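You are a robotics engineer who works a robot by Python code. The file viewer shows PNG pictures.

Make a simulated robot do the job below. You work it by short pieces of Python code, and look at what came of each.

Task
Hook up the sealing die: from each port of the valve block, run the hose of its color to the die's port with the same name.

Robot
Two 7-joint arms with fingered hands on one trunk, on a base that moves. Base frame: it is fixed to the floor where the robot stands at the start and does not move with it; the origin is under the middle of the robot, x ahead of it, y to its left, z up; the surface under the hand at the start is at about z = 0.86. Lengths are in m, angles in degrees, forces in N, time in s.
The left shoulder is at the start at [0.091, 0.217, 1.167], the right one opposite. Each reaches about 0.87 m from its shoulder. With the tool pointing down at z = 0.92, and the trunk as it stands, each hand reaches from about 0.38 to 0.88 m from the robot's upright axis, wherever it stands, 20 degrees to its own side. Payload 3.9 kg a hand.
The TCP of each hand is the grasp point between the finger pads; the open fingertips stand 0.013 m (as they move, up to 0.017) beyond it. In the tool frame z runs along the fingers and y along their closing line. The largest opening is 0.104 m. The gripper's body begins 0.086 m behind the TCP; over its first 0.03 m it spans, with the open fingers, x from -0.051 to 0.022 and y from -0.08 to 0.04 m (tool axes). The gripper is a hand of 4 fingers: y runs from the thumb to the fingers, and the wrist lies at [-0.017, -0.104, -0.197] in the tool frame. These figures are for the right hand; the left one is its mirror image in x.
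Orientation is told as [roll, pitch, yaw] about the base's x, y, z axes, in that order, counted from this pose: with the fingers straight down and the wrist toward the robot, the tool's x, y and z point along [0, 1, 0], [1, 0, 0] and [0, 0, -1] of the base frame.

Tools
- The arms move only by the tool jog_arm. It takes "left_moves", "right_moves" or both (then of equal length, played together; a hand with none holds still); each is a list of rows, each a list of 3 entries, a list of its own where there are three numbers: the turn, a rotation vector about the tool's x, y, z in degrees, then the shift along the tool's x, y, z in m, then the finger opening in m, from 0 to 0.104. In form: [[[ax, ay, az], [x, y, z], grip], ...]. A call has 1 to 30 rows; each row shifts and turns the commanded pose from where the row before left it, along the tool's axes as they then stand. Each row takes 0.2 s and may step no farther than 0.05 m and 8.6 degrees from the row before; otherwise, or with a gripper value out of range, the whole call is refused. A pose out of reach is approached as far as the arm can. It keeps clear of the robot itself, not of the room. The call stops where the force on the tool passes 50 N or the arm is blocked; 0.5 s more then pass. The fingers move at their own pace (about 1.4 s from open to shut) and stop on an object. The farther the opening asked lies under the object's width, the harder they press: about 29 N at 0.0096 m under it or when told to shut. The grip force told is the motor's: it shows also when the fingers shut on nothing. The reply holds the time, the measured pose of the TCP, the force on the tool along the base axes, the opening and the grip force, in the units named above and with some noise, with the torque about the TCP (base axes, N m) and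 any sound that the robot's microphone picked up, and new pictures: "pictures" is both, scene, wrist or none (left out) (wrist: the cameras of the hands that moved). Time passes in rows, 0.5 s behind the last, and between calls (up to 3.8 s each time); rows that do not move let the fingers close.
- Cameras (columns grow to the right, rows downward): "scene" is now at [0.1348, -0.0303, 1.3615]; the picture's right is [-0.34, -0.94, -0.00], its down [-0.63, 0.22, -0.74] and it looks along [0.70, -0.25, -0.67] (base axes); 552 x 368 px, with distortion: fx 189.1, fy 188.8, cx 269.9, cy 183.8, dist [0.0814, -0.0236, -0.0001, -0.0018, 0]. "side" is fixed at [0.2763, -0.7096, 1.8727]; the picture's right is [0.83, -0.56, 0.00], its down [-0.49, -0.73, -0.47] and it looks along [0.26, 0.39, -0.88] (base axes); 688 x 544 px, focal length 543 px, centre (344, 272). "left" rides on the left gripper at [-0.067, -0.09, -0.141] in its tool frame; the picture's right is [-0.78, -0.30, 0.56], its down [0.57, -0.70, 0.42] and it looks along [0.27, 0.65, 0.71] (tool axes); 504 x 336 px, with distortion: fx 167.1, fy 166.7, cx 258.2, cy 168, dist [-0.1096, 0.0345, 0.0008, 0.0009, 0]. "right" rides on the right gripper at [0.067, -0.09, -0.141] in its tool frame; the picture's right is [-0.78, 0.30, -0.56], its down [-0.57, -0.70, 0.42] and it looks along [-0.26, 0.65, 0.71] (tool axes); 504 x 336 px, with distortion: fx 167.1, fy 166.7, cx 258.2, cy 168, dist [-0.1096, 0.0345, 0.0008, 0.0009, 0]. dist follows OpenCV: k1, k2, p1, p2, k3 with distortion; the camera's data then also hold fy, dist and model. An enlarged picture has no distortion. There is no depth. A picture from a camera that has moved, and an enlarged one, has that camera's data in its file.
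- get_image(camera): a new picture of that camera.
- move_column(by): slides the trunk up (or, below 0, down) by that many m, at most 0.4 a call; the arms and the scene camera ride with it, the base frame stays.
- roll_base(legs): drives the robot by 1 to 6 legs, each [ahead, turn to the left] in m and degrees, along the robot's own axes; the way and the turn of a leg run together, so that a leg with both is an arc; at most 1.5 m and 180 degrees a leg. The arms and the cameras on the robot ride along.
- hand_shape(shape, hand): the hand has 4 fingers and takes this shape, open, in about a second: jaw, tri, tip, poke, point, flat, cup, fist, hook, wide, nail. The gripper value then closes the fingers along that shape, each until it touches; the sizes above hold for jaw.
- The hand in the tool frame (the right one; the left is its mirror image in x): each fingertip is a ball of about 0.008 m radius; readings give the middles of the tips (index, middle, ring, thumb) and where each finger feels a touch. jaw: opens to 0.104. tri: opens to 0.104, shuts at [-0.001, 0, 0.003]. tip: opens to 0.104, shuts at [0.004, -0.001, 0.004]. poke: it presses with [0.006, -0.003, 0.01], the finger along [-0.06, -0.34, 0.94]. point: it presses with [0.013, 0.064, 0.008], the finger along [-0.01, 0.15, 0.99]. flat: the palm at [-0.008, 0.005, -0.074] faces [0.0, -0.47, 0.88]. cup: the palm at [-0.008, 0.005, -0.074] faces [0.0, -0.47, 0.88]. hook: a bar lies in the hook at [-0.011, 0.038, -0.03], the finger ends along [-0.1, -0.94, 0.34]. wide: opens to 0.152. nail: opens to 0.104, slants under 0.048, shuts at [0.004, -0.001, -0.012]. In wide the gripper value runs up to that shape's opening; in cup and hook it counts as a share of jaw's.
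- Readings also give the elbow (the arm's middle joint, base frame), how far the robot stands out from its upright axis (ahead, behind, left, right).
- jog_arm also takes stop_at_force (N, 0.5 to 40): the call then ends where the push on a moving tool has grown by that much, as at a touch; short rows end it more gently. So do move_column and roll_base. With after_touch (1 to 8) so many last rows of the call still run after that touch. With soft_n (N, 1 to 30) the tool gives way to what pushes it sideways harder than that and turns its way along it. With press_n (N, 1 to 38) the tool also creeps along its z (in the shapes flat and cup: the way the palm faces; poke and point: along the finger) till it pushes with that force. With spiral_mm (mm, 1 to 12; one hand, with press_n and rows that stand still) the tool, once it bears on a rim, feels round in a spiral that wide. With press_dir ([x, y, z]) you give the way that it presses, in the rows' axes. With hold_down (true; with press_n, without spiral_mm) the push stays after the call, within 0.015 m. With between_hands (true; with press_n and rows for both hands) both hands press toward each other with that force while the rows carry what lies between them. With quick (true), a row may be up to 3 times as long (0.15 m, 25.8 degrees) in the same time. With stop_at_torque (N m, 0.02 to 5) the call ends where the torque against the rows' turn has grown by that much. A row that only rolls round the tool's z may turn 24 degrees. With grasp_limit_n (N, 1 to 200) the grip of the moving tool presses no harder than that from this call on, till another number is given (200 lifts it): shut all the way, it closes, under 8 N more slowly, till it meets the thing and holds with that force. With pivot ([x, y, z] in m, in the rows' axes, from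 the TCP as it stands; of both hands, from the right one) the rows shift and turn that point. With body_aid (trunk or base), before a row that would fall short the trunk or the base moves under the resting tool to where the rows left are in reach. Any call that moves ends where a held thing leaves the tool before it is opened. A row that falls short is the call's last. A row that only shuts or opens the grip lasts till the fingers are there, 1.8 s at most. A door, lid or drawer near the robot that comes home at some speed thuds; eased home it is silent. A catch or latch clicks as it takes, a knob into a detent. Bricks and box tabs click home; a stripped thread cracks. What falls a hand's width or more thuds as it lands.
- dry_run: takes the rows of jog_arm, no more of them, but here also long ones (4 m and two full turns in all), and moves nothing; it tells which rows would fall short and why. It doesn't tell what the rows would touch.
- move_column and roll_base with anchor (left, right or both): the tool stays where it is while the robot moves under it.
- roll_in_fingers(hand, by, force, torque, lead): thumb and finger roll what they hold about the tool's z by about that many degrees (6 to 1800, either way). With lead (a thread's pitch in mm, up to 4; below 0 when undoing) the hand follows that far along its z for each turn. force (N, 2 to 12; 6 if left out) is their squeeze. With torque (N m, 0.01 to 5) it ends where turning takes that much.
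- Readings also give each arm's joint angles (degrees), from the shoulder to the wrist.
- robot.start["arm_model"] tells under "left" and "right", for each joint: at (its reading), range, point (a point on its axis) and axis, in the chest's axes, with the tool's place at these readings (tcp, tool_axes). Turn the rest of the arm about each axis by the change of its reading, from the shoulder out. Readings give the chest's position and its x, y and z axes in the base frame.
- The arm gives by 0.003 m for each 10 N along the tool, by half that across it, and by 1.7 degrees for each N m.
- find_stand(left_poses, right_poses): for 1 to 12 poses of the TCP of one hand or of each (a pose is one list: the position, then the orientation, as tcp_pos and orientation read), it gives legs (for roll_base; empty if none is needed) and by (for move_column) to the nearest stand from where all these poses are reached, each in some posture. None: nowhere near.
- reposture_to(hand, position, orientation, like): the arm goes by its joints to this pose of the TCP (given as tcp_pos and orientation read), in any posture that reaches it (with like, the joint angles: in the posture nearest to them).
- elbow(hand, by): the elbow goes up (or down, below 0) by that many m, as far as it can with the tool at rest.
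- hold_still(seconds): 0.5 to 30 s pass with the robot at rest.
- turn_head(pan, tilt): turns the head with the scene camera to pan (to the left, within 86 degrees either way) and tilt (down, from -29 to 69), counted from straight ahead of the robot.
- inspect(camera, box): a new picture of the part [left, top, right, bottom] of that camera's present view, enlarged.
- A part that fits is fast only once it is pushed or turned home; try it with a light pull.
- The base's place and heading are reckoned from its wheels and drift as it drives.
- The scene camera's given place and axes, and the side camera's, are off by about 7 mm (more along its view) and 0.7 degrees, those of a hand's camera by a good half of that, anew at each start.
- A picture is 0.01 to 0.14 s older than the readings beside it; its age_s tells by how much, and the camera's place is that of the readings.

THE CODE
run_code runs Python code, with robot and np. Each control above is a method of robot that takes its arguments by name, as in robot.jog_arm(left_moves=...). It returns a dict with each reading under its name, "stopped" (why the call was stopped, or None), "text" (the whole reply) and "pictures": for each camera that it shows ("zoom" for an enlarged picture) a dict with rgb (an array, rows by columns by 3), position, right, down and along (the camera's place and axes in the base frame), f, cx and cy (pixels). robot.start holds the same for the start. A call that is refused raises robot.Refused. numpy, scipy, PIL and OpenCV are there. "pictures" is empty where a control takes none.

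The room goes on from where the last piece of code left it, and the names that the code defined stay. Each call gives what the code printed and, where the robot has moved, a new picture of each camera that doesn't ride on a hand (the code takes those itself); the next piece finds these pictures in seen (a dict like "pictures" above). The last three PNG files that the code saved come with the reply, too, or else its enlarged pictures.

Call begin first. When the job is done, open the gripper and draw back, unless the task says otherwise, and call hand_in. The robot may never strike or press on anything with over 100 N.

Request:
begin()

```text
The code runs in /workdir/runs/start0.
time_s: 0.0
left_tcp_pos: [0.486, 0.0363, 1.2361]
left_orientation: [0.1, -0.1, 0.0]
left_ft_force: [-0.2, 0.1, 0.3]
left_moment: [0.0, 0.01, -0.02]
left_width: 0.1036
left_grip_force: 0.1
left_shape: jaw
left_fingertips: [[-0.0125, 0.0589, 0.0032], [0.011, 0.0597, 0.0038], [0.0349, 0.0597, 0.0004], [0.0001, -0.0603, 0.0011]]
left_joint angles: [90.2, 49.3, -38.5, 118.3, 76.9, -115.2, 78.7]
left_elbow: [0.343, 0.3435, 1.2294]
right_tcp_pos: [0.4112, -0.4451, 1.1531]
right_orientation: [-0.1, 0.0, 0.0]
right_ft_force: [-0.2, -0.6, 1.2]
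right_moment: [-0.03, 0.01, 0.0]
right_width: 0.1037
right_grip_force: 0.1
right_shape: jaw
right_fingertips: [[0.0123, 0.0585, 0.0026], [-0.0108, 0.0595, 0.0034], [-0.0339, 0.0591, 0.0007], [0.0, -0.0601, 0.0014]]
right_joint angles: [7.1, 66.7, 44.2, 126.5, 79.0, -111.5, 21.7]
right_elbow: [0.1149, -0.4973, 1.0557]
trunk travel left (down, up): [-0.6, 0.34]
robot x, y, heading: [0.0011, 0.0002, -0.1]
stands out: [0.563, 0.235, 0.415, 0.568]
chest position: [0.0011, 0.0002, 1.1464]
chest axes: [[1.0, 0.0, -0.0002], [0.0, 1.0, 0.0001], [0.0002, -0.0001, 1.0]]
head pan, tilt: [-19.7, 41.8]
at 0 s; pictures: scene, side
```

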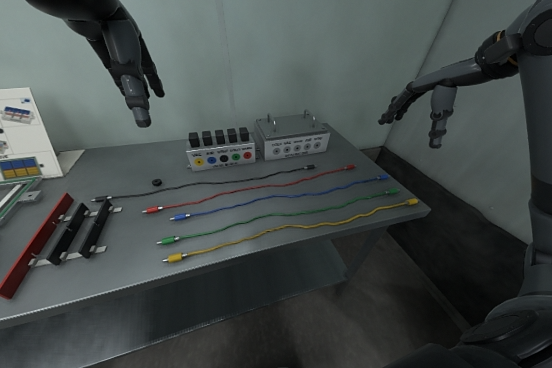

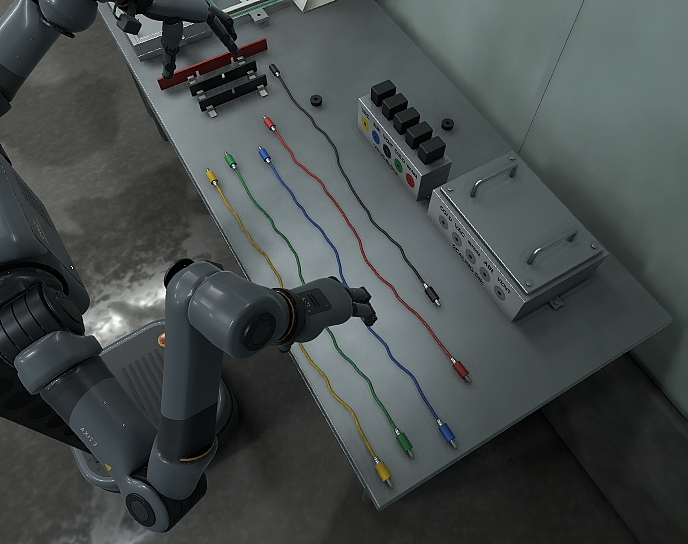

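```python
from PIL import Image
import json
print(robot.start.keys())
print(robot.start['text'] if 'text' in robot.start else '')
print(robot.start['arm_model'])
def save(p,name):
    Image.fromarray(p['rgb'].astype(np.uint8)).save(name)
r=robot.inspect(camera='scene',box=[180,110,270,175]);save(r['pictures']['zoom'],'a.png')
print({k:v for k,v in r['pictures']['zoom'].items() if k!='rgb'}, r['pictures']['zoom']['rgb'].shape)
r=robot.inspect(camera='scene',box=[250,105,340,170]);save(r['pictures']['zoom'],'b.png')
r=robot.inspect(camera='side',box=[340,70,620,330]);save(r['pictures']['zoom'],'c.png')
```

```text
dict_keys(['stopped', 'text', 'time_s', 'left_tcp_pos', 'left_orientation', 'left_ft_force', 'left_moment', 'left_width', 'left_grip_force', 'left_shape', 'left_fingertips', 'left_joint angles', 'left_elbow', 'right_tcp_pos', 'right_orientation', 'right_ft_force', 'right_moment', 'right_width', 'right_grip_force', 'right_shape', 'right_fingertips', 'right_joint angles', 'right_elbow', 'trunk travel left (down, up)', 'robot x, y, heading', 'stands out', 'chest position', 'chest axes', 'head pan, tilt', 'pictures', 'arm_model'])
time_s: 0.0
left_tcp_pos: [0.486, 0.0363, 1.2361]
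left_orientation: [0.1, -0.1, 0.0]
left_ft_force: [-0.2, 0.1, 0.3]
left_moment: [0.0, 0.01, -0.02]
left_width: 0.1036
left_grip_force: 0.1
left_shape: jaw
left_fingertips: [[-0.0125, 0.0589, 0.0032], [0.011, 0.0597, 0.0038], [0.0349, 0.0597, 0.0004], [0.0001, -0.0603, 0.0011]]
left_joint angles: [90.2, 49.3, -38.5, 118.3, 76.9, -115.2, 78.7]
left_elbow: [0.343, 0.3435, 1.2294]
right_tcp_pos: [0.4112, -0.4451, 1.1531]
right_orientation: [-0.1, 0.0, 0.0]
right_ft_force: [-0.2, -0.6, 1.2]
right_moment: [-0.03, 0.01, 0.0]
right_width: 0.1037
right_grip_force: 0.1
right_shape: jaw
right_fingertips: [[0.0123, 0.0585, 0.0026], [-0.0108, 0.0595, 0.0034], [-0.0339, 0.0591, 0.0007], [0.0, -0.0601, 0.0014]]
right_joint angles: [7.1, 66.7, 44.2, 126.5, 79.0, -111.5, 21.7]
right_elbow: [0.1149, -0.4973, 1.0557]
trunk travel left (down, up): [-0.6, 0.34]
robot x, y, heading: [0.0011, 0.0002, -0.1]
stands out: [0.563, 0.235, 0.415, 0.568]
chest position: [0.0011, 0.0002, 1.1464]
chest axes: [[1.0, 0.0, -0.0002], [0.0, 1.0, 0.0001], [0.0002, -0.0001, 1.0]]
head pan, tilt: [-19.7, 41.8]
{'left': {'at': [90.22, 49.27, -38.45, 118.33, 76.92, -115.17, 78.67], 'range': [[-66.0, 170.0], [-23.0, 147.0], [-147.0, 147.0], [2.0, 144.0], [-164.0, 164.0], [-115.0, 115.0], [-172.0, 172.0]], 'point': [[0.0698, 0.1537, 0.0001], [0.0904, 0.2171, 0.0198], [0.1639, 0.261, 0.0337], [0.3451, 0.3417, 0.0838], [0.3595, 0.2477, 0.1451], [0.3813, 0.0542, 0.2849], [0.4144, 0.0542, 0.241]], 'axis': [[0.0, -0.9554, -0.2954], [-0.004, -0.2954, 0.9554], [-0.8473, -0.5065, -0.1602], [0.4185, -0.4507, -0.7885], [0.1141, 0.8874, -0.4466], [-0.783, -0.1964, -0.5902], [-0.6019, 0.0001, 0.7986]], 'slides': [False, False, False, False, False, False, False], 'tcp': [0.4857, 0.0374, 0.0884], 'tool_axes': [[0.0001, 1.0, 0.0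], [1.0, -0.0001, 0.0001], [0.0001, 0.0, -1.0]]}, 'right': {'at': [7.14, 66.68, 44.24, 126.51, 78.99, -111.48, 21.69], 'range': [[-66.0, 170.0], [-23.0, 147.0], [-147.0, 147.0], [2.0, 144.0], [-164.0, 164.0], [-115.0, 115.0], [-172.0, 172.0]], 'point': [[0.0698, -0.1534, 0.0001], [0.0724, -0.2229, 0.0003], [0.0794, -0.3024, -0.0337], [0.115, -0.4955, -0.0913], [0.1796, -0.4844, 0.0008], [0.3067, -0.4619, 0.2029], [0.3398, -0.4619, 0.159]], 'axis': [[0.0, -0.9553, 0.2956], [-0.9922, -0.0367, -0.1189], [0.0808, -0.9169, -0.3909], [-0.7601, -0.3104, 0.5709], [0.4702, 0.3438, 0.8129], [0.2951, -0.9292, 0.2223], [0.6018, 0.0001, -0.7986]], 'slides': [False, False, False, False, False, False, False], 'tcp': [0.4112, -0.4451, 0.0063], 'tool_axes': [[0.0, 1.0, 0.0001], [1.0, 0.0, 0.0], [0.0, 0.0001, -1.0]]}}
{'position': array([ 0.1348, -0.0303,  1.3615]), 'right': array([-3.363e-01, -9.418e-01, -1.000e-04]), 'down': array([-0.6282,  0.2244, -0.745 ]), 'along': array([ 0.7016, -0.2505, -0.6671]), 'f': 1093.9, 'cx': 530.6, 'cy': 422.4, 'age_s': 0.043} (372, 552, 3)
at 0 s; pictures: a.png, b.png, c.png
```

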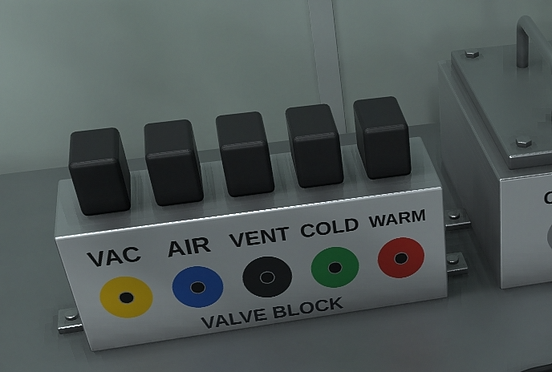

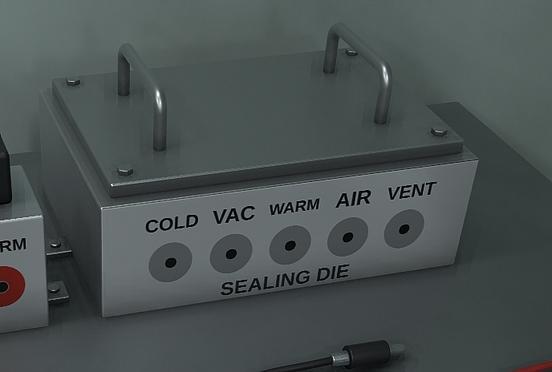

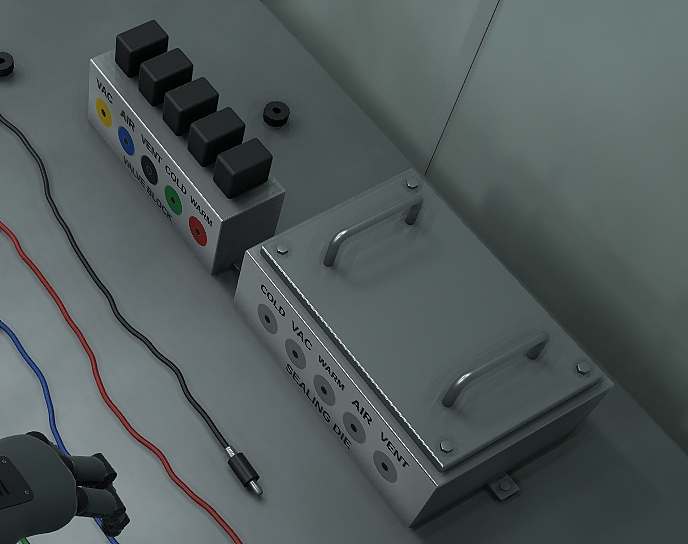

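```python
Z={}
def zoom(cam,box,name):
    r=robot.inspect(camera=cam,box=box);p=r['pictures']['zoom'];save(p,name+'.png');Z[name]=p;return p
zoom('side',[190,50,330,200],'s_left')
zoom('side',[360,270,490,400],'s_r1')
zoom('side',[350,400,480,500],'s_r2')
for k in Z: print(k,{a:v for a,v in Z[k].items() if a!='rgb'},Z[k]['rgb'].shape)
print({a:v for a,v in seen['scene'].items() if a!='rgb'} if 'scene' in seen else seen)
print({a:v for a,v in robot.start['pictures']['scene'].items() if a!='rgb'})
print({a:v for a,v in robot.start['pictures']['side'].items() if a!='rgb'})
```

```text
s_left {'position': array([ 0.2763, -0.7096,  1.8727]), 'right': array([ 0.8286, -0.5599,  0.    ]), 'down': array([-0.4946, -0.7321, -0.4684]), 'along': array([ 0.2622,  0.3881, -0.8835]), 'f': 1970.0, 'cx': 648.6, 'cy': 805.1, 'age_s': 0.046} (544, 688, 3)
s_r1 {'position': array([ 0.2763, -0.7096,  1.8727]), 'right': array([ 0.8286, -0.5599,  0.    ]), 'down': array([-0.4946, -0.7321, -0.4684]), 'along': array([ 0.2622,  0.3881, -0.8835]), 'f': 2273.1, 'cx': 5.0, 'cy': 8.4, 'age_s': 0.046} (544, 688, 3)
s_r2 {'position': array([ 0.2763, -0.7096,  1.8727]), 'right': array([ 0.8286, -0.5599,  0.    ]), 'down': array([-0.4946, -0.7321, -0.4684]), 'along': array([ 0.2622,  0.3881, -0.8835]), 'f': 2874.8, 'cx': -31.8, 'cy': -670.0, 'age_s': 0.046} (544, 688, 3)
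{'position': array([ 0.1348, -0.0303,  1.3615]), 'right': array([-3.363e-01, -9.418e-01, -1.000e-04]), 'down': array([-0.6282,  0.2244, -0.745 ]), 'along': array([ 0.7016, -0.2505, -0.6671]), 'f': 189.1, 'cx': 269.9, 'cy': 183.8, 'fy': 188.8, 'dist': array([ 0.0814, -0.0236, -0.0001, -0.0018,  0.    ]), 'model': 'radial', 'age_s': 0.043}
{'position': array([ 0.1348, -0.0303,  1.3615]), 'right': array([-3.363e-01, -9.418e-01, -1.000e-04]), 'down': array([-0.6282,  0.2244, -0.745 ]), 'along': array([ 0.7016, -0.2505, -0.6671]), 'f': 189.1, 'cx': 269.9, 'cy': 183.8, 'fy': 188.8, 'dist': array([ 0.0814, -0.0236, -0.0001, -0.0018,  0.    ]), 'model': 'radial', 'age_s': 0.043}
{'position': array([ 0.2763, -0.7096,  1.8727]), 'right': array([ 0.8286, -0.5599,  0.    ]), 'down': array([-0.4946, -0.7321, -0.4684]), 'along': array([ 0.2622,  0.3881, -0.8835]), 'f': 543.2, 'cx': 344.0, 'cy': 272.0, 'age_s': 0.046}
at 0 s; pictures: s_left.png, s_r1.png, s_r2.png
```

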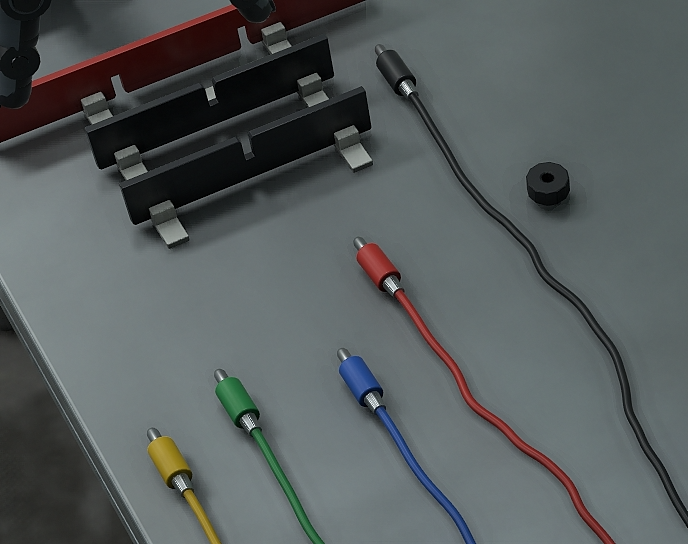

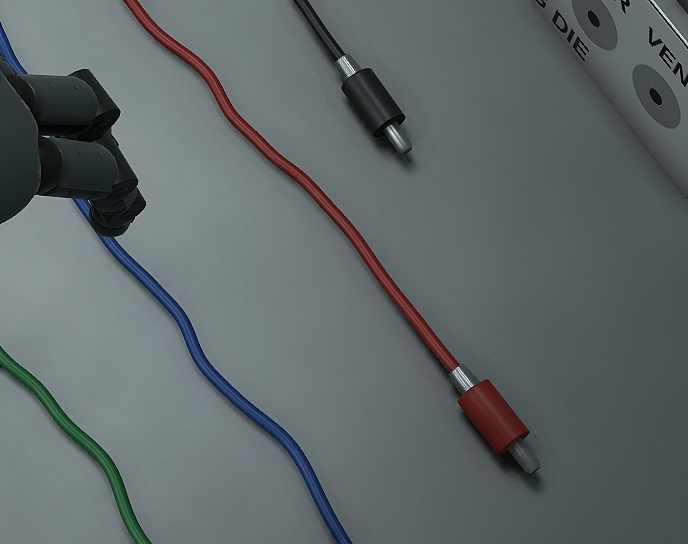

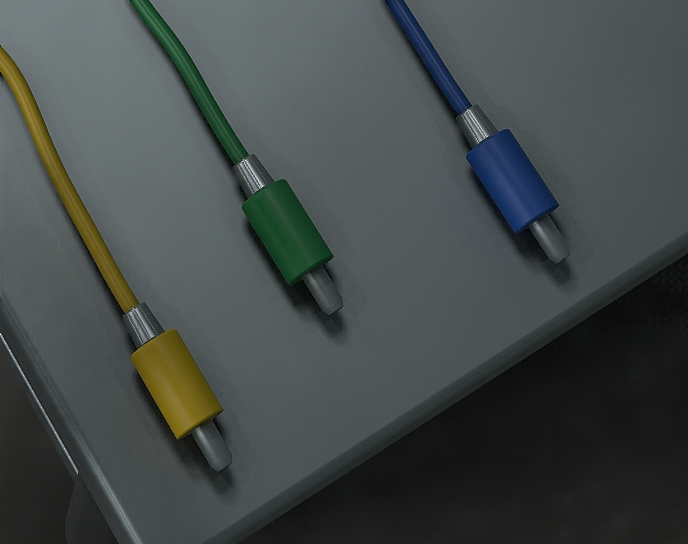

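```python
import cv2
from scipy.spatial.transform import Rotation as Rot
np.set_printoptions(precision=4,suppress=True,linewidth=160)
def ray(p,u,v):
    if 'dist' in p:
        K=np.array([[p['f'],0,p['cx']],[0,p.get('fy',p['f']),p['cy']],[0,0,1]])
        xy=cv2.undistortPointsIter(np.array([[[u,v]]],float),K,np.array(p['dist'],float),None,None,(3,100,1e-9))[0,0]
    else: xy=np.array([(u-p['cx'])/p['f'],(v-p['cy'])/p['f']])
    d=np.array(p['right'])*xy[0]+np.array(p['down'])*xy[1]+np.array(p['along'])
    return np.array(p['position']),d/np.linalg.norm(d)
def proj(p,X):
    X=np.atleast_2d(X)-np.array(p['position'])
    c=np.stack([X@p['right'],X@p['down'],X@p['along']],1)
    if 'dist' in p:
        K=np.array([[p['f'],0,p['cx']],[0,p.get('fy',p['f']),p['cy']],[0,0,1]])
        return cv2.projectPoints(c,np.zeros(3),np.zeros(3),K,np.array(p['dist'],float))[0][:,0]
    return np.stack([c[:,0]/c[:,2]*p['f']+p['cx'],c[:,1]/c[:,2]*p['f']+p['cy']],1)
def tri(rays):
    A=np.zeros((3,3));b=np.zeros(3)
    for o,d in rays:
        M=np.eye(3)-np.outer(d,d);A+=M;b+=M@o
    X=np.linalg.solve(A,b)
    return X,[float(np.linalg.norm(np.cross(X-o,d))) for o,d in rays]
def onplane(p,u,v,val,ax=2):
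    o,d=ray(p,u,v);return o+d*(val-o[ax])/d[ax]
a=zoom('scene',[180,110,270,175],'a');b=zoom('scene',[250,105,340,170],'b');c=zoom('side',[340,70,620,330],'c')
va=[(126,297),(198,287),(267,277),(335,268),(401,258)]
vc=[(104,113),(127,141),(149,170),(173,200),(198,231)]
db=[(171,262),(231,253),(290,245),(347,237),(404,229)]
dc=[(267,319),(295,354),(324,390),(354,427),(385,466)]
for u,w in zip(va,vc): print(tri([ray(a,*u),ray(c,*w)]))
for u,w in zip(db,dc): print(tri([ray(b,*u),ray(c,*w)]))
zoom('scene',[80,180,210,275],'d');zoom('scene',[295,150,430,220],'e')
```

```text
(array([0.8313, 0.022 , 0.9044]), [0.006316865438443803, 0.006316865438443895])
(array([ 0.8284, -0.0272,  0.9042]), [0.005360194496029285, 0.0053601944960290126])
(array([ 0.8233, -0.0758,  0.9053]), [0.004853220106034173, 0.004853220106034141])
(array([ 0.8197, -0.1246,  0.9051]), [0.003995715192038592, 0.0039957151920386545])
(array([ 0.8163, -0.1735,  0.9055]), [0.0035204461368867047, 0.003520446136886568])
(array([ 0.8049, -0.303 ,  0.9075]), [0.002276551487349484, 0.0022765514873494324])
(array([ 0.8015, -0.3513,  0.9077]), [0.0019580072014245987, 0.001958007201424697])
(array([ 0.798 , -0.3995,  0.9076]), [0.0012099554093522784, 0.0012099554093520405])
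(array([ 0.7948, -0.4474,  0.9074]), [0.0005760167846056485, 0.0005760167846056697])
(array([ 0.7908, -0.4958,  0.9078]), [6.60963281921157e-05, 6.609632819179285e-05])
at 0 s; pictures: c.png, d.png, e.png
```

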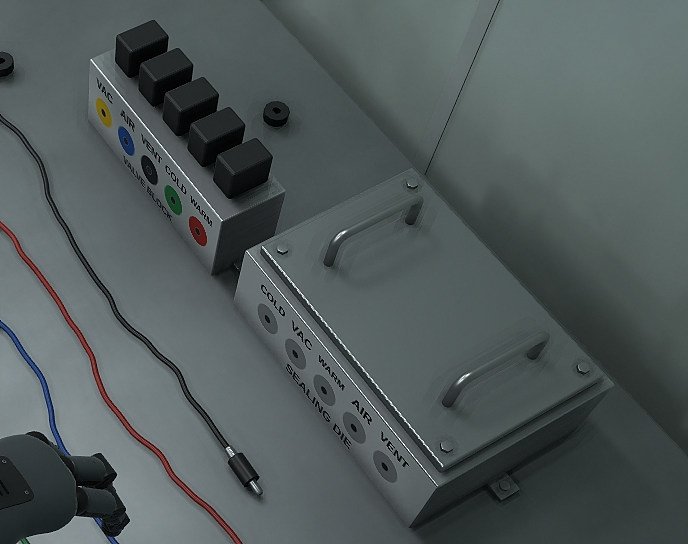

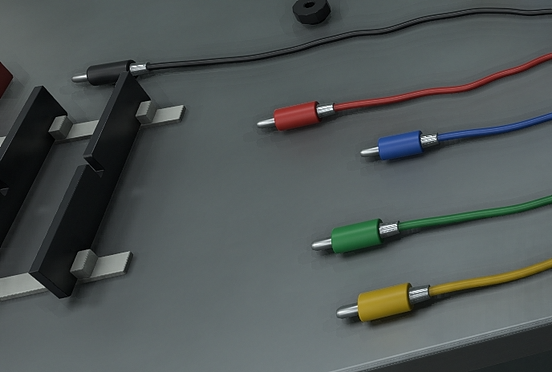

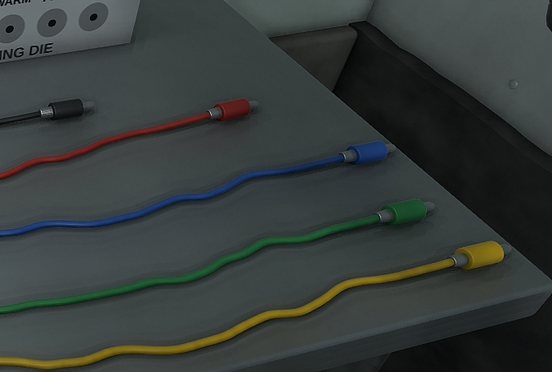

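```python
d,e=Z['d'],Z['e']
L={'black':[(110,72),(395,68)],'red':[(295,116),(378,264)],'blue':[(399,146),(360,377)],'green':[(356,237),(237,399)],'yellow':[(384,302),(170,459)]}
Lt={'black':[(72,78),(378,45)],'red':[(257,125),(357,237)],'blue':[(360,153),(341,349)],'green':[(312,247),(219,370)],'yellow':[(337,314),(152,429)]}
for k in L:
    print(k,'L',tri([ray(d,*L[k][0]),ray(Z['s_left'],*L[k][1])]),tri([ray(d,*Lt[k][0]),ray(Z['s_left'],*Lt[k][1])])[0], onplane(d,*L[k][0],0.872), onplane(Z['s_left'],*L[k][1],0.872))
R={'black':[(67,109),'s_r1',(373,102)],'red':[(233,110),'s_r1',(494,416)],'blue':[(371,152),'s_r2',(513,180)],'green':[(408,211),'s_r2',(288,232)],'yellow':[(484,254),'s_r2',(177,384)]}
for k in R:
    print(k,'R',tri([ray(e,*R[k][0]),ray(Z[R[k][1]],*R[k][2])]),onplane(e,*R[k][0],0.872),onplane(Z[R[k][1]],*R[k][2],0.872))
s=Z['s_r2']
P=lambda u,v:onplane(s,u,v,0.872)
print('dia',np.linalg.norm(P(153,398)-P(200,371)),'len',np.linalg.norm(P(154,343)-P(200,426)),'pin',np.linalg.norm(P(200,426)-P(224,469)),np.linalg.norm(P(200,449)-P(221,437)),'ferrule',np.linalg.norm(P(154,343)-P(134,308)))
S=robot.start['pictures']['side']
for uv in [(378,508),(672,320),(100,0),(190,195)]: print(onplane(S,*uv,0.86))
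print('divider',[onplane(Z['s_left'],*uv,0.86) for uv in [(135,224),(371,130),(180,247),(365,168),(548,190)]])
```

```text
black L (array([0.764 , 0.3433, 0.869 ]), [0.008865758530355435, 0.00886575853035528]) [0.7659 0.3718 0.8691] [0.7704 0.3517 0.872 ] [0.7575 0.3276 0.872 ]
red L (array([0.6607, 0.1894, 0.8632]), [0.006671444343287837, 0.006671444343287843]) [0.661  0.2187 0.8631] [0.6587 0.1916 0.872 ] [0.6531 0.1734 0.872 ]
blue L (array([0.6004, 0.1088, 0.8619]), [0.0043563995989943155, 0.0043563995989941194]) [0.6026 0.138  0.8617] [0.5956 0.1093 0.872 ] [0.5942 0.0959 0.872 ]
green L (array([0.5256, 0.1417, 0.8569]), [0.004065515648817807, 0.004065515648817344]) [0.5281 0.172  0.8555] [0.5179 0.1397 0.872 ] [0.5192 0.1246 0.872 ]
yellow L (array([0.4664, 0.1232, 0.8545]), [0.003198615684753636, 0.0031986156847536333]) [0.4687 0.154  0.8525] [0.4579 0.1202 0.872 ] [0.4609 0.1057 0.872 ]
black R (array([ 0.6918, -0.4142,  0.8738]), [0.0006015289263969682, 0.000601528926397005]) [ 0.693  -0.4157  0.872 ] [ 0.6931 -0.4133  0.872 ]
red R (array([ 0.6369, -0.5701,  0.8737]), [0.0027224895722616437, 0.0027224895722616797]) [ 0.6354 -0.5721  0.872 ] [ 0.6401 -0.5685  0.872 ]
blue R (array([ 0.538 , -0.6475,  0.8764]), [0.004656613872297506, 0.004656613872297732]) [ 0.5364 -0.6532  0.872 ] [ 0.5436 -0.6454  0.872 ]
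green R (array([ 0.4644, -0.6183,  0.8758]), [0.004799261442752139, 0.004799261442752189]) [ 0.4619 -0.6233  0.872 ] [ 0.4697 -0.6163  0.872 ]
yellow R (array([ 0.4043, -0.6366,  0.8761]), [0.005447256529784887, 0.005447256529785023]) [ 0.4009 -0.6424  0.872 ] [ 0.4101 -0.6347  0.872 ]
dia 0.017902885220900267 len 0.029619934968921683 pin 0.015077173020210636 0.007919138833796803 ferrule 0.012818855983873199
[ 0.3687 -0.677   0.86  ]
[ 1.0634 -0.7257  0.86  ]
[0.4911 0.8606 0.86  ]
[0.397  0.0968 0.86  ]
divider [array([0.5373, 0.3095, 0.86  ]), array([0.7174, 0.296 , 0.86  ]), array([0.5531, 0.2733, 0.86  ]), array([0.6953, 0.2664, 0.86  ]), array([0.7905, 0.1768, 0.86  ])]
at 0 s; pictures: none, as the robot has not moved
```

```python
def montage(ims,name,cols=None):
    ims=[i['rgb'] if isinstance(i,dict) else i for i in ims]
    cols=cols or len(ims)
    h=max(i.shape[0] for i in ims);w=max(i.shape[1] for i in ims)
    rows=(len(ims)+cols-1)//cols
    M=np.zeros((h*rows,w*cols,3),np.uint8)
    for k,i in enumerate(ims): M[(k//cols)*h:(k//cols)*h+i.shape[0],(k%cols)*w:(k%cols)*w+i.shape[1]]=i
    Image.fromarray(M).save(name)
ims=[]
for sh in ['tri','tip','nail']:
    r=robot.hand_shape(shape=sh,hand='right')
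    print(sh,r['right_fingertips'])
    r=robot.jog_arm(right_moves=[[[0,0,0],[0,0,0],0.019]],pictures='wrist')
    print(sh,r['right_fingertips'],r['right_width'])
    ims.append(r['pictures']['right'])
    ims.append(robot.inspect(camera='scene',box=[370,50,490,160])['pictures']['zoom'])
montage(ims,'m.png',2)
print(r['text'])
```

```text
tri [[0.0123, 0.0585, 0.0026], [-0.0108, 0.0595, 0.0034], [-0.0304, -0.0072, -0.053], [0.0, -0.0601, 0.0014]]
tri [[0.0082, 0.0164, 0.0038], [-0.0117, 0.0173, 0.0038], [-0.0306, -0.0064, -0.0538], [-0.0004, -0.0175, 0.0022]] 0.0196
tip [[0.0127, 0.0572, 0.0029], [-0.011, -0.0049, -0.0437], [-0.0306, -0.0064, -0.0538], [-0.0006, -0.0587, 0.0014]]
tip [[0.008, 0.0114, 0.0029], [-0.0111, -0.003, -0.0469], [-0.0304, -0.0073, -0.0551], [0.0003, -0.0141, 0.0016]] 0.0188
nail [[0.0123, 0.0586, 0.0026], [-0.0113, -0.0027, -0.0445], [-0.0303, -0.0069, -0.054], [0.0, -0.06, 0.0005]]
nail [[0.0089, 0.0161, -0.0121], [-0.0114, -0.0041, -0.0461], [-0.0303, -0.0069, -0.054], [-0.0002, -0.0175, -0.0132]] 0.0183
time_s: 8.9
left_tcp_pos: [0.486, 0.0363, 1.2361]
left_orientation: [0.1, -0.1, 0.0]
left_ft_force: [-0.2, 0.4, 0.3]
left_mean force: [0.05, -0.21, 0.01]
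left_moment: [0.0, 0.01, 0.01]
left_width: 0.1036
left_grip_force: 0.1
left_shape: jaw
left_fingertips: [[-0.0125, 0.0589, 0.0032], [0.011, 0.0597, 0.0038], [0.0349, 0.0597, 0.0004], [0.0001, -0.0603, 0.0011]]
left_joint angles: [90.2, 49.3, -38.5, 118.3, 76.9, -115.2, 78.7]
left_elbow: [0.3448, 0.3368, 1.2282]
right_tcp_pos: [0.4112, -0.4451, 1.1531]
right_orientation: [-0.1, 0.0, 0.0]
right_ft_force: [0.1, 0.5, 0.0]
right_mean force: [-0.01, -0.1, -0.06]
right_moment: [-0.02, 0.0, 0.02]
right_width: 0.0183
right_grip_force: 0.1
right_shape: nail
right_fingertips: [[0.0089, 0.0161, -0.0121], [-0.0114, -0.0041, -0.0461], [-0.0303, -0.0069, -0.054], [-0.0002, -0.0175, -0.0132]]
right_joint angles: [7.1, 66.7, 44.2, 126.5, 79.0, -111.5, 21.7]
right_elbow: [0.1149, -0.4973, 1.0557]
right joints allow a turn about the tool's z of: [70.0, -100.0]
trunk travel left (down, up): [-0.6, 0.34]
robot x, y, heading: [0.0011, 0.0002, -0.1]
stands out: [0.563, 0.235, 0.415, 0.568]
chest position: [0.0011, 0.0002, 1.1464]
chest axes: [[1.0, 0.0, -0.0001], [0.0, 1.0, 0.0001], [0.0001, -0.0001, 1.0]]
head pan, tilt: [-19.7, 41.8]
at 9 s; pictures: scene, side, m.png
```

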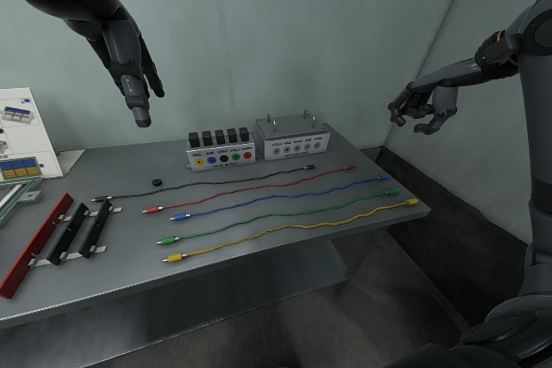

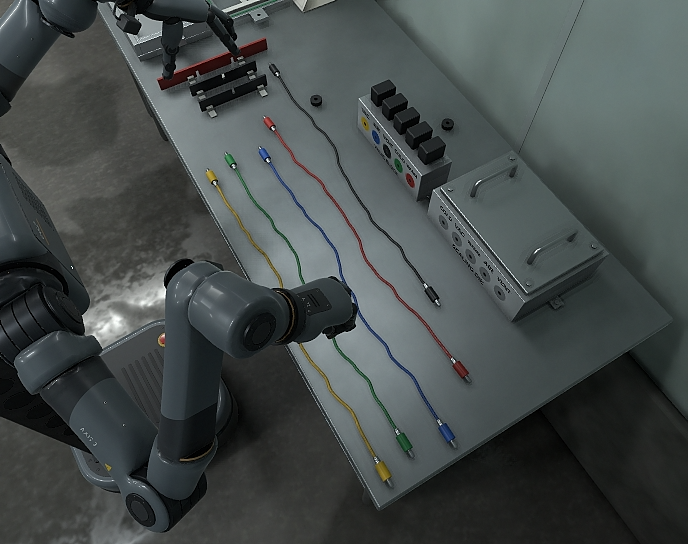

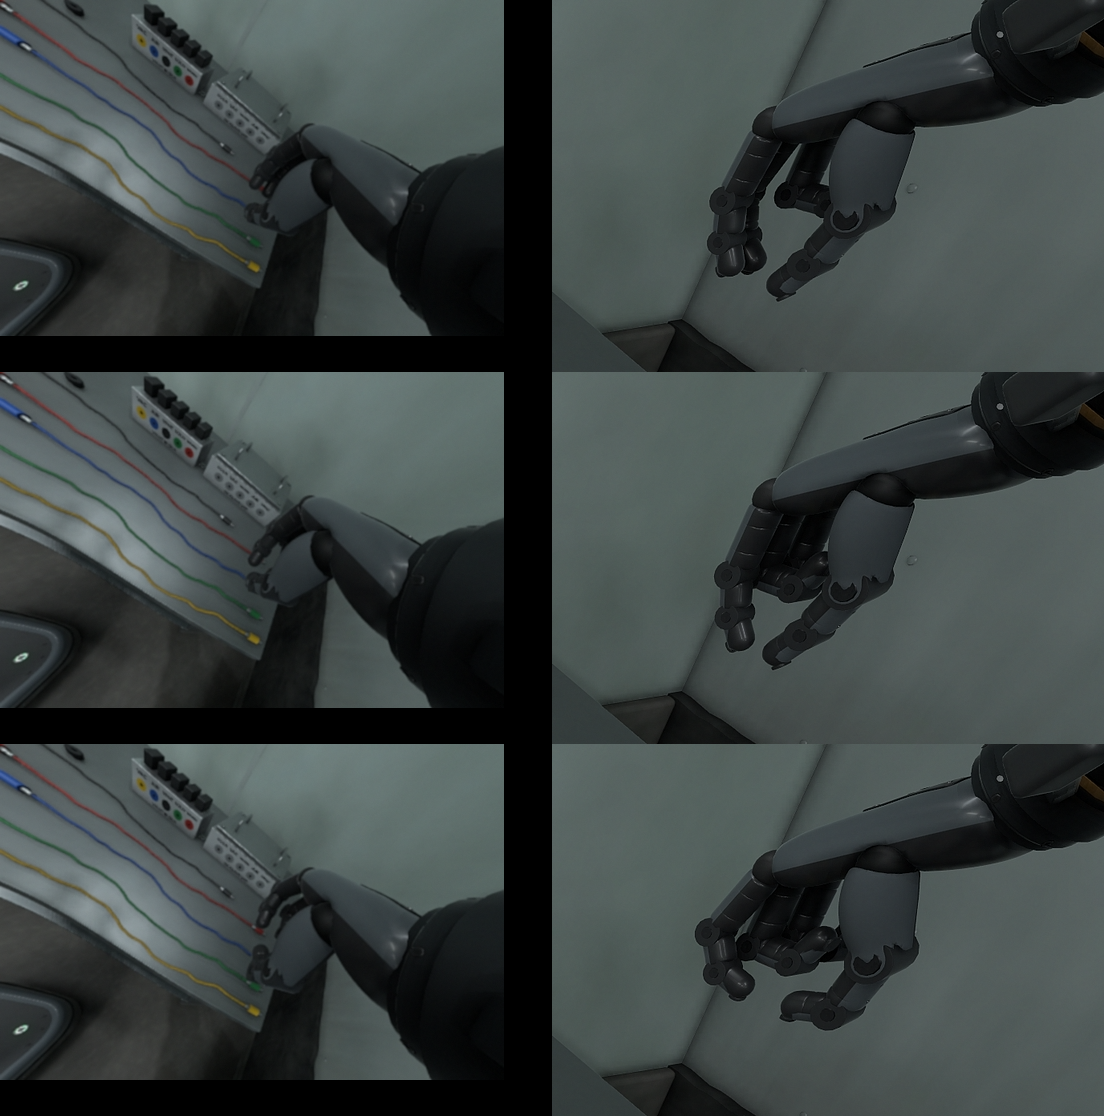

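```python
from scipy.optimize import least_squares
R0=np.array([[0,1,0],[1,0,0],[0,0,-1.]]).T
def o2R(o): return Rot.from_euler('xyz',o,degrees=True).as_matrix()@R0
def R2o(R): return Rot.from_matrix(R@R0.T).as_euler('xyz',degrees=True)
AM=robot.start['arm_model']
def rodr(a,t):
    K=np.array([[0,-a[2],a[1]],[a[2],0,-a[0]],[-a[1],a[0],0]]);return np.eye(3)+np.sin(t)*K+(1-np.cos(t))*K@K
def fk(h,q):
    m=AM[h];R=np.eye(3);t=np.zeros(3);pts=[]
    for i in range(7):
        a=np.array(m['axis'][i]);a=a/np.linalg.norm(a);p=np.array(m['point'][i]);Ri=rodr(a,np.radians(q[i]-m['at'][i]))
        pts.append(R@p+t)
        t=R@(p-Ri@p)+t;R=R@Ri
    return R@np.array(m['tcp'])+t,R@np.array(m['tool_axes']).T,np.array(pts)
def ik(h,p,R,stand,q0=None,n=6,w=0.002):
    bx,by,hd,cz=stand;Rb=Rot.from_euler('z',hd,degrees=True).as_matrix()
    pc=Rb.T@(np.array(p)-[bx,by,cz]);Rc=Rb.T@R
    rg=np.array(AM[h]['range']);mid=rg.mean(1);half=(rg[:,1]-rg[:,0])/2
    def f(q):
        a,b,_=fk(h,q);return np.r_[a-pc,0.2*Rot.from_matrix(b@Rc.T).as_rotvec(),w*((q-mid)/half)**3]
    out=[];rs=np.random.RandomState(0)
    for k in range(n):
        s=np.clip(q0,rg[:,0]+1,rg[:,1]-1) if (q0 is not None and k==0) else mid+half*rs.uniform(-.7,.7,7)
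        o=least_squares(f,s,bounds=(rg[:,0],rg[:,1]),max_nfev=60,x_scale=50)
        out.append((o.cost,np.linalg.norm(o.fun[:6]),o.x))
    out.sort(key=lambda x:x[0]);return out
r=robot.hand_shape(shape='tri',hand='right')
r=robot.turn_head(pan=0,tilt=69)
p=r['pictures']['scene'];Image.fromarray(p['rgb']).resize((1104,736)).save('h.png')
print(robot.find_stand(right_poses=[[0.80,0.022,0.905,0,0,-94],[0.79,-0.17,0.905,0,0,-94],[0.66,0.19,0.87,0,0,-4],[0.46,0.12,0.87,0,0,-4],[0.76,0.25,0.87,0,0,-4]])['text'])
print(robot.find_stand(left_poses=[[0.78,-0.30,0.905,0,0,86],[0.77,-0.495,0.905,0,0,86],[0.64,-0.57,0.87,0,0,-4],[0.54,-0.65,0.87,0,0,-4],[0.40,-0.64,0.87,0,0,-4]])['text'])
print(robot.find_stand(right_poses=[[0.78,-0.30,0.905,0,0,-94],[0.77,-0.495,0.905,0,0,-94],[0.64,-0.57,0.87,0,0,176],[0.54,-0.65,0.87,0,0,176],[0.40,-0.64,0.87,0,0,176]])['text'])
```

```text
legs: [[0.0, 45.0], [0.1061, 0.0], [0.0, 15.0]]
by: 0.1
legs: [[0.0, -78.7], [0.3824, 0.0], [0.0, 18.7]]
by: 0.0
legs: [[0.0, -71.6], [0.2372, 0.0], [0.0, 101.6]]
by: 0.0
at 12 s; pictures: scene, side, h.png
```

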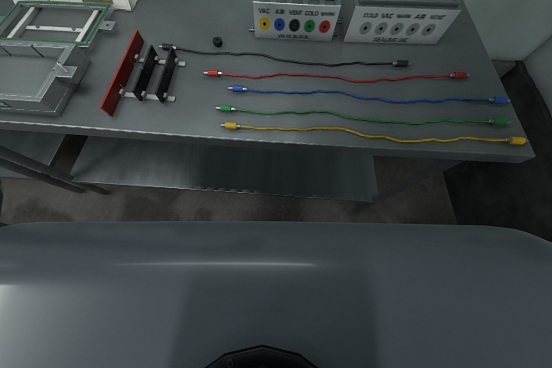

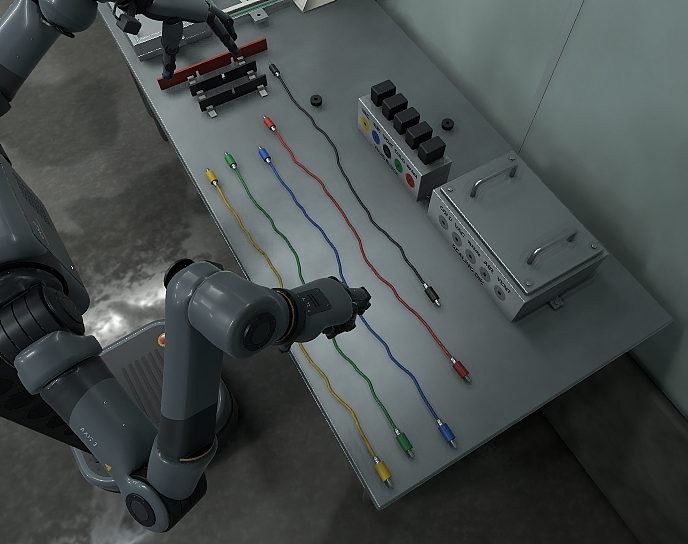

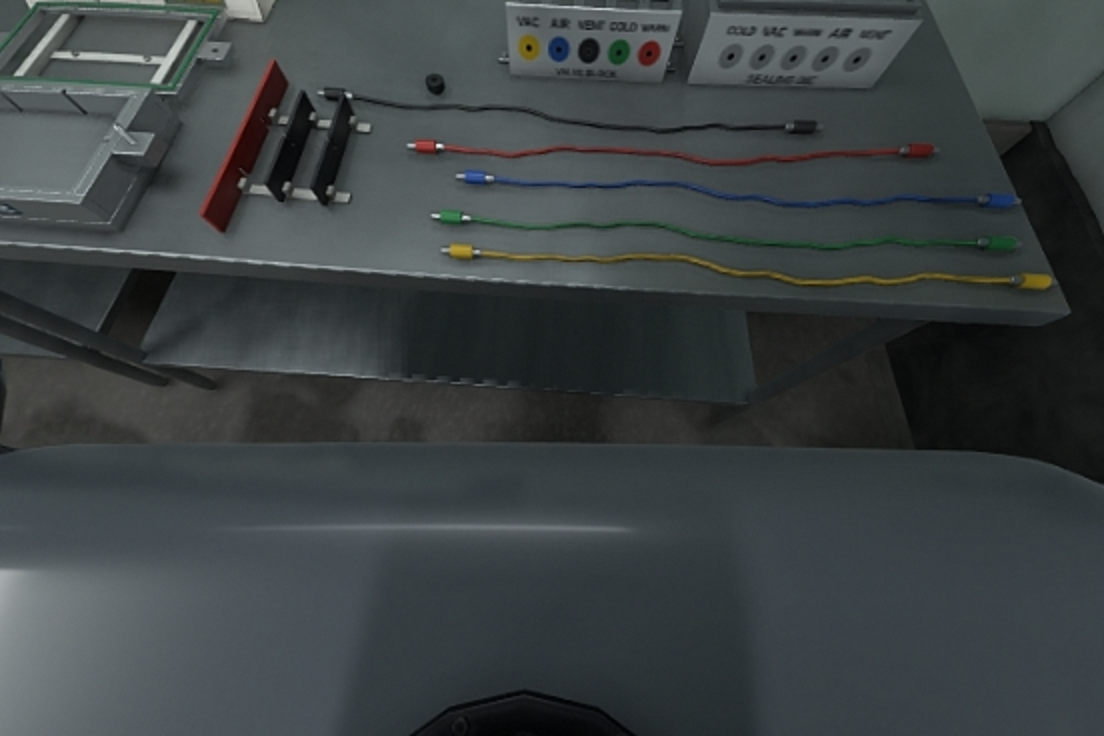

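```python
S=seen['side']
for z in [0.15,0.2,0.25,0.3]:
    print(z,[onplane(S,*uv,z)[:2] for uv in [(160,322),(120,340),(232,400),(215,440),(75,450),(90,478),(115,492)]])
p=seen['scene']
for z in [0.0,0.15,0.2,0.25]:
    print(z,[onplane(p,uv[0]/2,uv[1]/2,z)[:2] for uv in [(755,402),(145,358),(718,422),(212,385)]])
print([onplane(p,uv[0]/2,uv[1]/2,0.86)[:2] for uv in [(0,240),(550,282),(1068,313)]])
zoom('side',[40,290,290,520],'base')
import time
t=time.time()
print(ik('right',[0.80,0.022,0.905],o2R([0,0,-94]),(0.075,0.075,60,1.246))[:2],time.time()-t)
```

```text
0.15 [array([0.1573, 0.2392]), array([0.0177, 0.2546]), array([ 0.2326, -0.1358]), array([ 0.1296, -0.216 ]), array([-0.239 , -0.0028]), array([-0.2316, -0.1052]), array([-0.1851, -0.1837])]
0.2 [array([0.1608, 0.2117]), array([0.0252, 0.2267]), array([ 0.2339, -0.1525]), array([ 0.1339, -0.2303]), array([-0.2241, -0.0233]), array([-0.2168, -0.1228]), array([-0.1717, -0.1989])]
0.25 [array([0.1642, 0.1842]), array([0.0327, 0.1987]), array([ 0.2352, -0.1691]), array([ 0.1382, -0.2447]), array([-0.2091, -0.0438]), array([-0.2021, -0.1403]), array([-0.1583, -0.2142])]
0.3 [array([0.1677, 0.1566]), array([0.0403, 0.1707]), array([ 0.2364, -0.1858]), array([ 0.1424, -0.259 ]), array([-0.1942, -0.0643]), array([-0.1873, -0.1579]), array([-0.1449, -0.2295])]
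0.0 [array([ 0.4917, -0.7668]), array([0.6619, 1.4109]), array([ 0.4183, -0.6259]), array([0.5588, 1.155 ])]
0.15 [array([ 0.4484, -0.6801]), array([0.5993, 1.2512]), array([ 0.3833, -0.5552]), array([0.5079, 1.0243])]
0.2 [array([ 0.434 , -0.6512]), array([0.5785, 1.198 ]), array([ 0.3716, -0.5316]), array([0.4909, 0.9807])]
0.25 [array([ 0.4195, -0.6223]), array([0.5576, 1.1448]), array([ 0.36 , -0.508]), array([0.474 , 0.9372])]
[array([0.4825, 0.754 ]), array([ 0.4226, -0.0152]), array([ 0.366 , -0.6933])]
[(np.float64(4.5905405935643986e-07), np.float64(8.790468275765695e-06), array([ 42.6428,  99.7944, -79.7284,  72.6644, -91.4247,  85.2655, -40.8422])), (np.float64(4.590540603745167e-07), np.float64(8.789114317917739e-06), array([ 42.6296,  99.7939, -79.7123,  72.6642, -91.4273,  85.2677, -40.8423]))] 1.1766736507415771
at 14 s; pictures: base.png
```

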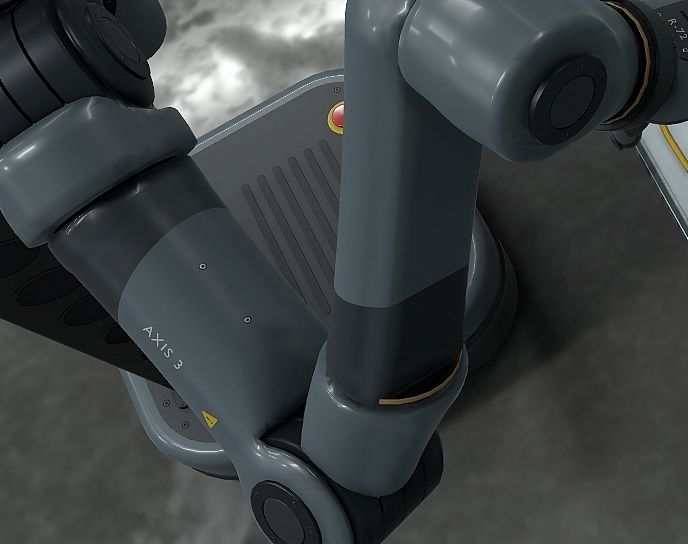

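```python
print('wall',[onplane(seen['scene'],uv[0]/2,uv[1]/2,0.0)[:2] for uv in [(1035,125),(1100,230)]], [onplane(robot.start['pictures']['scene'],*uv,0.0)[:2] for uv in [(384,148),(450,190),(520,240)]])
FY=-4.3
def gR(h,pinyaw,tilt):
    # tool orientation with index side along pin direction, hand leaning back over the hose by tilt
    s=1 if h=='right' else -1
    R=o2R([0,0,pinyaw-90*s])
    return R@Rot.from_euler('y',s*tilt,degrees=True).as_matrix()
print(gR('right',0,10),gR('left',0,10))
def margin(h,q):
    rg=np.array(AM[h]['range']);return np.minimum(q-rg[:,0],rg[:,1]-q)
def test(h,poses,stand,n=4):
    q=None
    for name,p,yaw in poses:
        o=ik(h,p,gR(h,yaw,8),stand,q0=q,n=n if q is None else 1)
        q=o[0][2];print(name,'err %.4f'%o[0][1],q.round(0),'minmargin',margin(h,q).min().round(0),'elbow z',(fk(h,q)[2][3][2]+stand[3]).round(2))
PD=[('dieC',[0.785,-0.303,0.905],FY),('dieV',[0.77,-0.496,0.905],FY),('mid',[0.7,-0.5,0.905],-45),('blk',[0.69,-0.414,0.87],-94),('red',[0.637,-0.57,0.87],-94),('blu',[0.54,-0.648,0.87],-94),('yel',[0.404,-0.637,0.87],-94)]
for st in [(0.12,-0.22,0,1.25),(0.10,-0.25,20,1.3),(0.13,-0.25,0,1.35)]:
    print(st);test('right',PD,st)
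```

```text
wall [array([ 1.823 , -2.2896]), array([ 1.2253, -2.2939])] [array([ 1.7283, -2.2078]), array([ 0.8756, -2.2003]), array([ 0.3021, -2.1445])]
[[ 0.9848  0.      0.1736]
 [ 0.     -1.      0.    ]
 [ 0.1736  0.     -0.9848]] [[-0.9848  0.      0.1736]
 [ 0.      1.     -0.    ]
 [-0.1736  0.     -0.9848]]
(0.12, -0.22, 0, 1.25)
dieC err 0.0000 [ 82.  15. -97.  55.  74. -95. 156.] minmargin 16.0 elbow z 1.21
dieV err 0.0000 [ 70.  47. -87.  81.  58. -94. 151.] minmargin 21.0 elbow z 1.21
mid err 0.0284 [  59.   40.  -66.   72.   65. -115.  172.] minmargin 0.0 elbow z 1.16
blk err 0.0288 [  80.  -21.  103.   42.  -90. -105.  172.] minmargin 0.0 elbow z 1.17
red err 0.0000 [  76.  -10.  109.   48. -102. -102.  160.] minmargin 12.0 elbow z 1.16
blu err 0.0000 [  77.  -14.  115.   73. -106.  -91.  141.] minmargin 9.0 elbow z 1.16
yel err 0.0000 [  91.  -19.  139.  103. -111.  -71.  128.] minmargin 4.0 elbow z 1.21
(0.1, -0.25, 20, 1.3)
dieC err 0.0000 [  78.   36. -104.   47.  -99.   87.  -33.] minmargin 28.0 elbow z 1.27
dieV err 0.0000 [  70.   67.  -99.   70. -109.   80.  -37.] minmargin 35.0 elbow z 1.3
mid err 0.0000 [  70.   66. -102.   67.  -88.   90.   -8.] minmargin 25.0 elbow z 1.3
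blk err 0.0000 [ 63.  50. -98.  42. -61.  94.  23.] minmargin 21.0 elbow z 1.23
red err 0.0000 [ 53.  73. -93.  59. -66.  89.  15.] minmargin 26.0 elbow z 1.27
blu err 0.0000 [ 34.  91. -82.  78. -71.  82.  14.] minmargin 33.0 elbow z 1.3
yel err 0.0000 [  5. 105. -64. 104. -74.  67.  22.] minmargin 40.0 elbow z 1.35
(0.13, -0.25, 0, 1.35)
dieC err 0.0063 [ 69. -19.  62.  21.  89.  81. -61.] minmargin 4.0 elbow z 1.24
dieV err 0.0000 [ 34.  -7.  18.  66. 130.  89. -88.] minmargin 16.0 elbow z 1.13
mid err 0.0000 [ 39. -14.  32.  65. 118. 107. -59.] minmargin 8.0 elbow z 1.14
blk err 0.0097 [ 67.  -4. 101.  21.  90.  99.   0.] minmargin 16.0 elbow z 1.23
red err 0.0000 [ 74.  -8. 119.  58.  72.  89. -29.] minmargin 15.0 elbow z 1.25
blu err 0.0000 [ 79. -11. 129.  85.  69.  76. -48.] minmargin 12.0 elbow z 1.27
yel err 0.0000 [ 88. -16. 147. 114.  76.  57. -64.] minmargin 0.0 elbow z 1.3
at 14 s; pictures: none, as the robot has not moved
```

```python
ST={'r':r}
def upd(r): ST['r']=r;return r
def pose(h='right'):
    r=ST['r'];return np.array(r[h+'_tcp_pos']),o2R(r[h+'_orientation'])
def stand():
    r=ST['r'];a=r['robot x, y, heading'];return (a[0],a[1],a[2],r['chest position'][2])
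def mkrows(p0,Ra,targets,grip,step=0.03,astep=6):
    rows=[];p=p0.copy();R=Ra.copy()
    for pt,Rt in targets:
        pt=np.array(pt,float)
        rv=Rot.from_matrix(R.T@Rt).as_rotvec()
        n=int(max(1,np.ceil(np.linalg.norm(pt-p)/step),np.ceil(np.degrees(np.linalg.norm(rv))/astep)))
        dp=(pt-p)/n
        for i in range(n):
            rows.append([list(map(float,np.degrees(rv/n))),list(map(float,R.T@dp)),float(grip)])
            R=R@Rot.from_rotvec(rv/n).as_matrix();p=p+dp
    return rows
G={'right':0.104,'left':0.104}
def brief(r,h='right'):
    print('t',r['time_s'],'pos',r[h+'_tcp_pos'],'ori',r[h+'_orientation'],'F',r.get(h+'_mean force',r[h+'_ft_force']),'M',r[h+'_moment'],'w',r[h+'_width'],'gf',r[h+'_grip_force'],'q',np.round(r[h+'_joint angles']),'STOP:',r['stopped'])
    for k in r:
        if 'sound' in k or 'touch' in k or 'heard' in k: print('  ',k,r[k])
def go(targets,h='right',grip=None,step=0.03,astep=6,quiet=False,**kw):
    if grip is not None: G[h]=grip
    rows=mkrows(*pose(h),targets,G[h],step,astep)
    for i in range(0,len(rows),30):
        r=upd(robot.jog_arm(**{h+'_moves':rows[i:i+30]},**kw))
        if r['stopped']: break
    if not quiet or r['stopped']: brief(r,h)
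    return r
r=upd(robot.move_column(by=0.15));brief(r)
p,R=pose('left')
r=go([([0.42,0.36,p[2]-0.05],o2R([0,0,20]))],h='left')
print(r['text'])
```

```text
t 18.5 pos [0.4128, -0.4456, 1.3033] ori [-0.1, 0.0, 0.0] F [0.5, 0.3, -0.1] M [0.01, 0.01, 0.02] w 0.0969 gf 0.1 q [   7.   67.   44.  126.   79. -111.   22.] STOP: None
t 21.5 pos [0.419, 0.3594, 1.3353] ori [-0.5, 0.1, 20.0] F [0.1, -0.3, -1.2] M [0.02, -0.02, -0.04] w 0.1036 gf 0.1 q [ 79. 130. -46. 138. 104. -77.  56.] STOP: None
time_s: 21.5
left_tcp_pos: [0.419, 0.3594, 1.3353]
left_orientation: [-0.5, 0.1, 20.0]
left_ft_force: [0.1, -0.3, -1.2]
left_moment: [0.02, -0.02, -0.04]
left_width: 0.1036
left_grip_force: 0.1
left_shape: jaw
left_fingertips: [[-0.0125, 0.0589, 0.0032], [0.011, 0.0597, 0.0038], [0.0349, 0.0597, 0.0004], [0.0001, -0.0603, 0.0011]]
left_joint angles: [79.0, 130.3, -46.5, 138.4, 103.5, -76.9, 56.5]
left_elbow: [0.0057, 0.4715, 1.431]
right_tcp_pos: [0.4112, -0.4457, 1.303]
right_orientation: [-0.1, 0.0, 0.0]
right_ft_force: [-0.3, 0.0, 0.4]
right_moment: [0.01, -0.01, -0.03]
right_width: 0.0969
right_grip_force: 0.1
right_shape: tri
right_fingertips: [[0.0127, 0.0589, 0.0027], [-0.0106, 0.0609, 0.0044], [-0.0303, -0.0069, -0.054], [0.0008, -0.0597, 0.0011]]
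right_joint angles: [7.0, 66.7, 44.3, 126.6, 79.0, -111.4, 21.7]
right_elbow: [0.1157, -0.4969, 1.2065]
left joints allow a turn about the tool's z of: [140.0, -40.0]
trunk travel left (down, up): [-0.75, 0.19]
robot x, y, heading: [0.0011, 0.0002, -0.1]
stands out: [0.491, 0.235, 0.55, 0.568]
chest position: [0.0002, 0.0, 1.2982]
chest axes: [[1.0, 0.0001, -0.0002], [-0.0001, 1.0, 0.0001], [0.0002, -0.0001, 1.0]]
head pan, tilt: [0.0, 68.8]
at 22 s; pictures: scene, side
```

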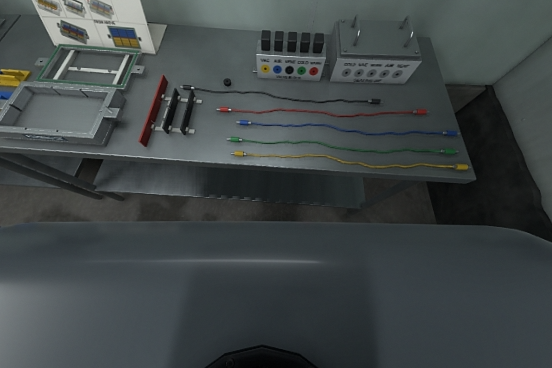

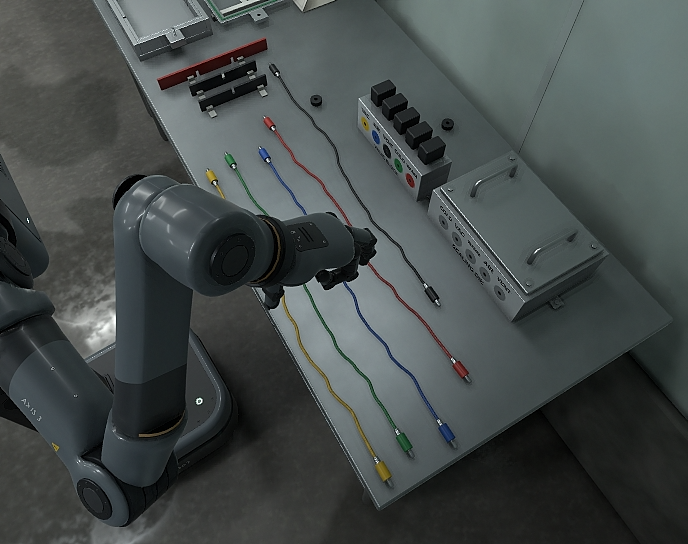

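```python
S0=seen['side']
r=upd(robot.roll_base(legs=[[0,-68.2],[0.269,0],[0,88.2]]));brief(r);print(stand(),r['stands out'])
r=upd(robot.turn_head(pan=-38,tilt=50))
```

```text
t 32.1 pos [0.6439, -0.5247, 1.3039] ori [0.0, 0.1, 20.4] F [1.5, -1.0, 0.2] M [0.02, 0.03, 0.02] w 0.0969 gf 0.0 q [   7.   67.   44.  126.   79. -111.   22.] STOP: None
(0.1043, -0.2533, 20.3, 1.2978) [0.491, 0.243, 0.55, 0.568]
at 34 s; pictures: scene, side
```

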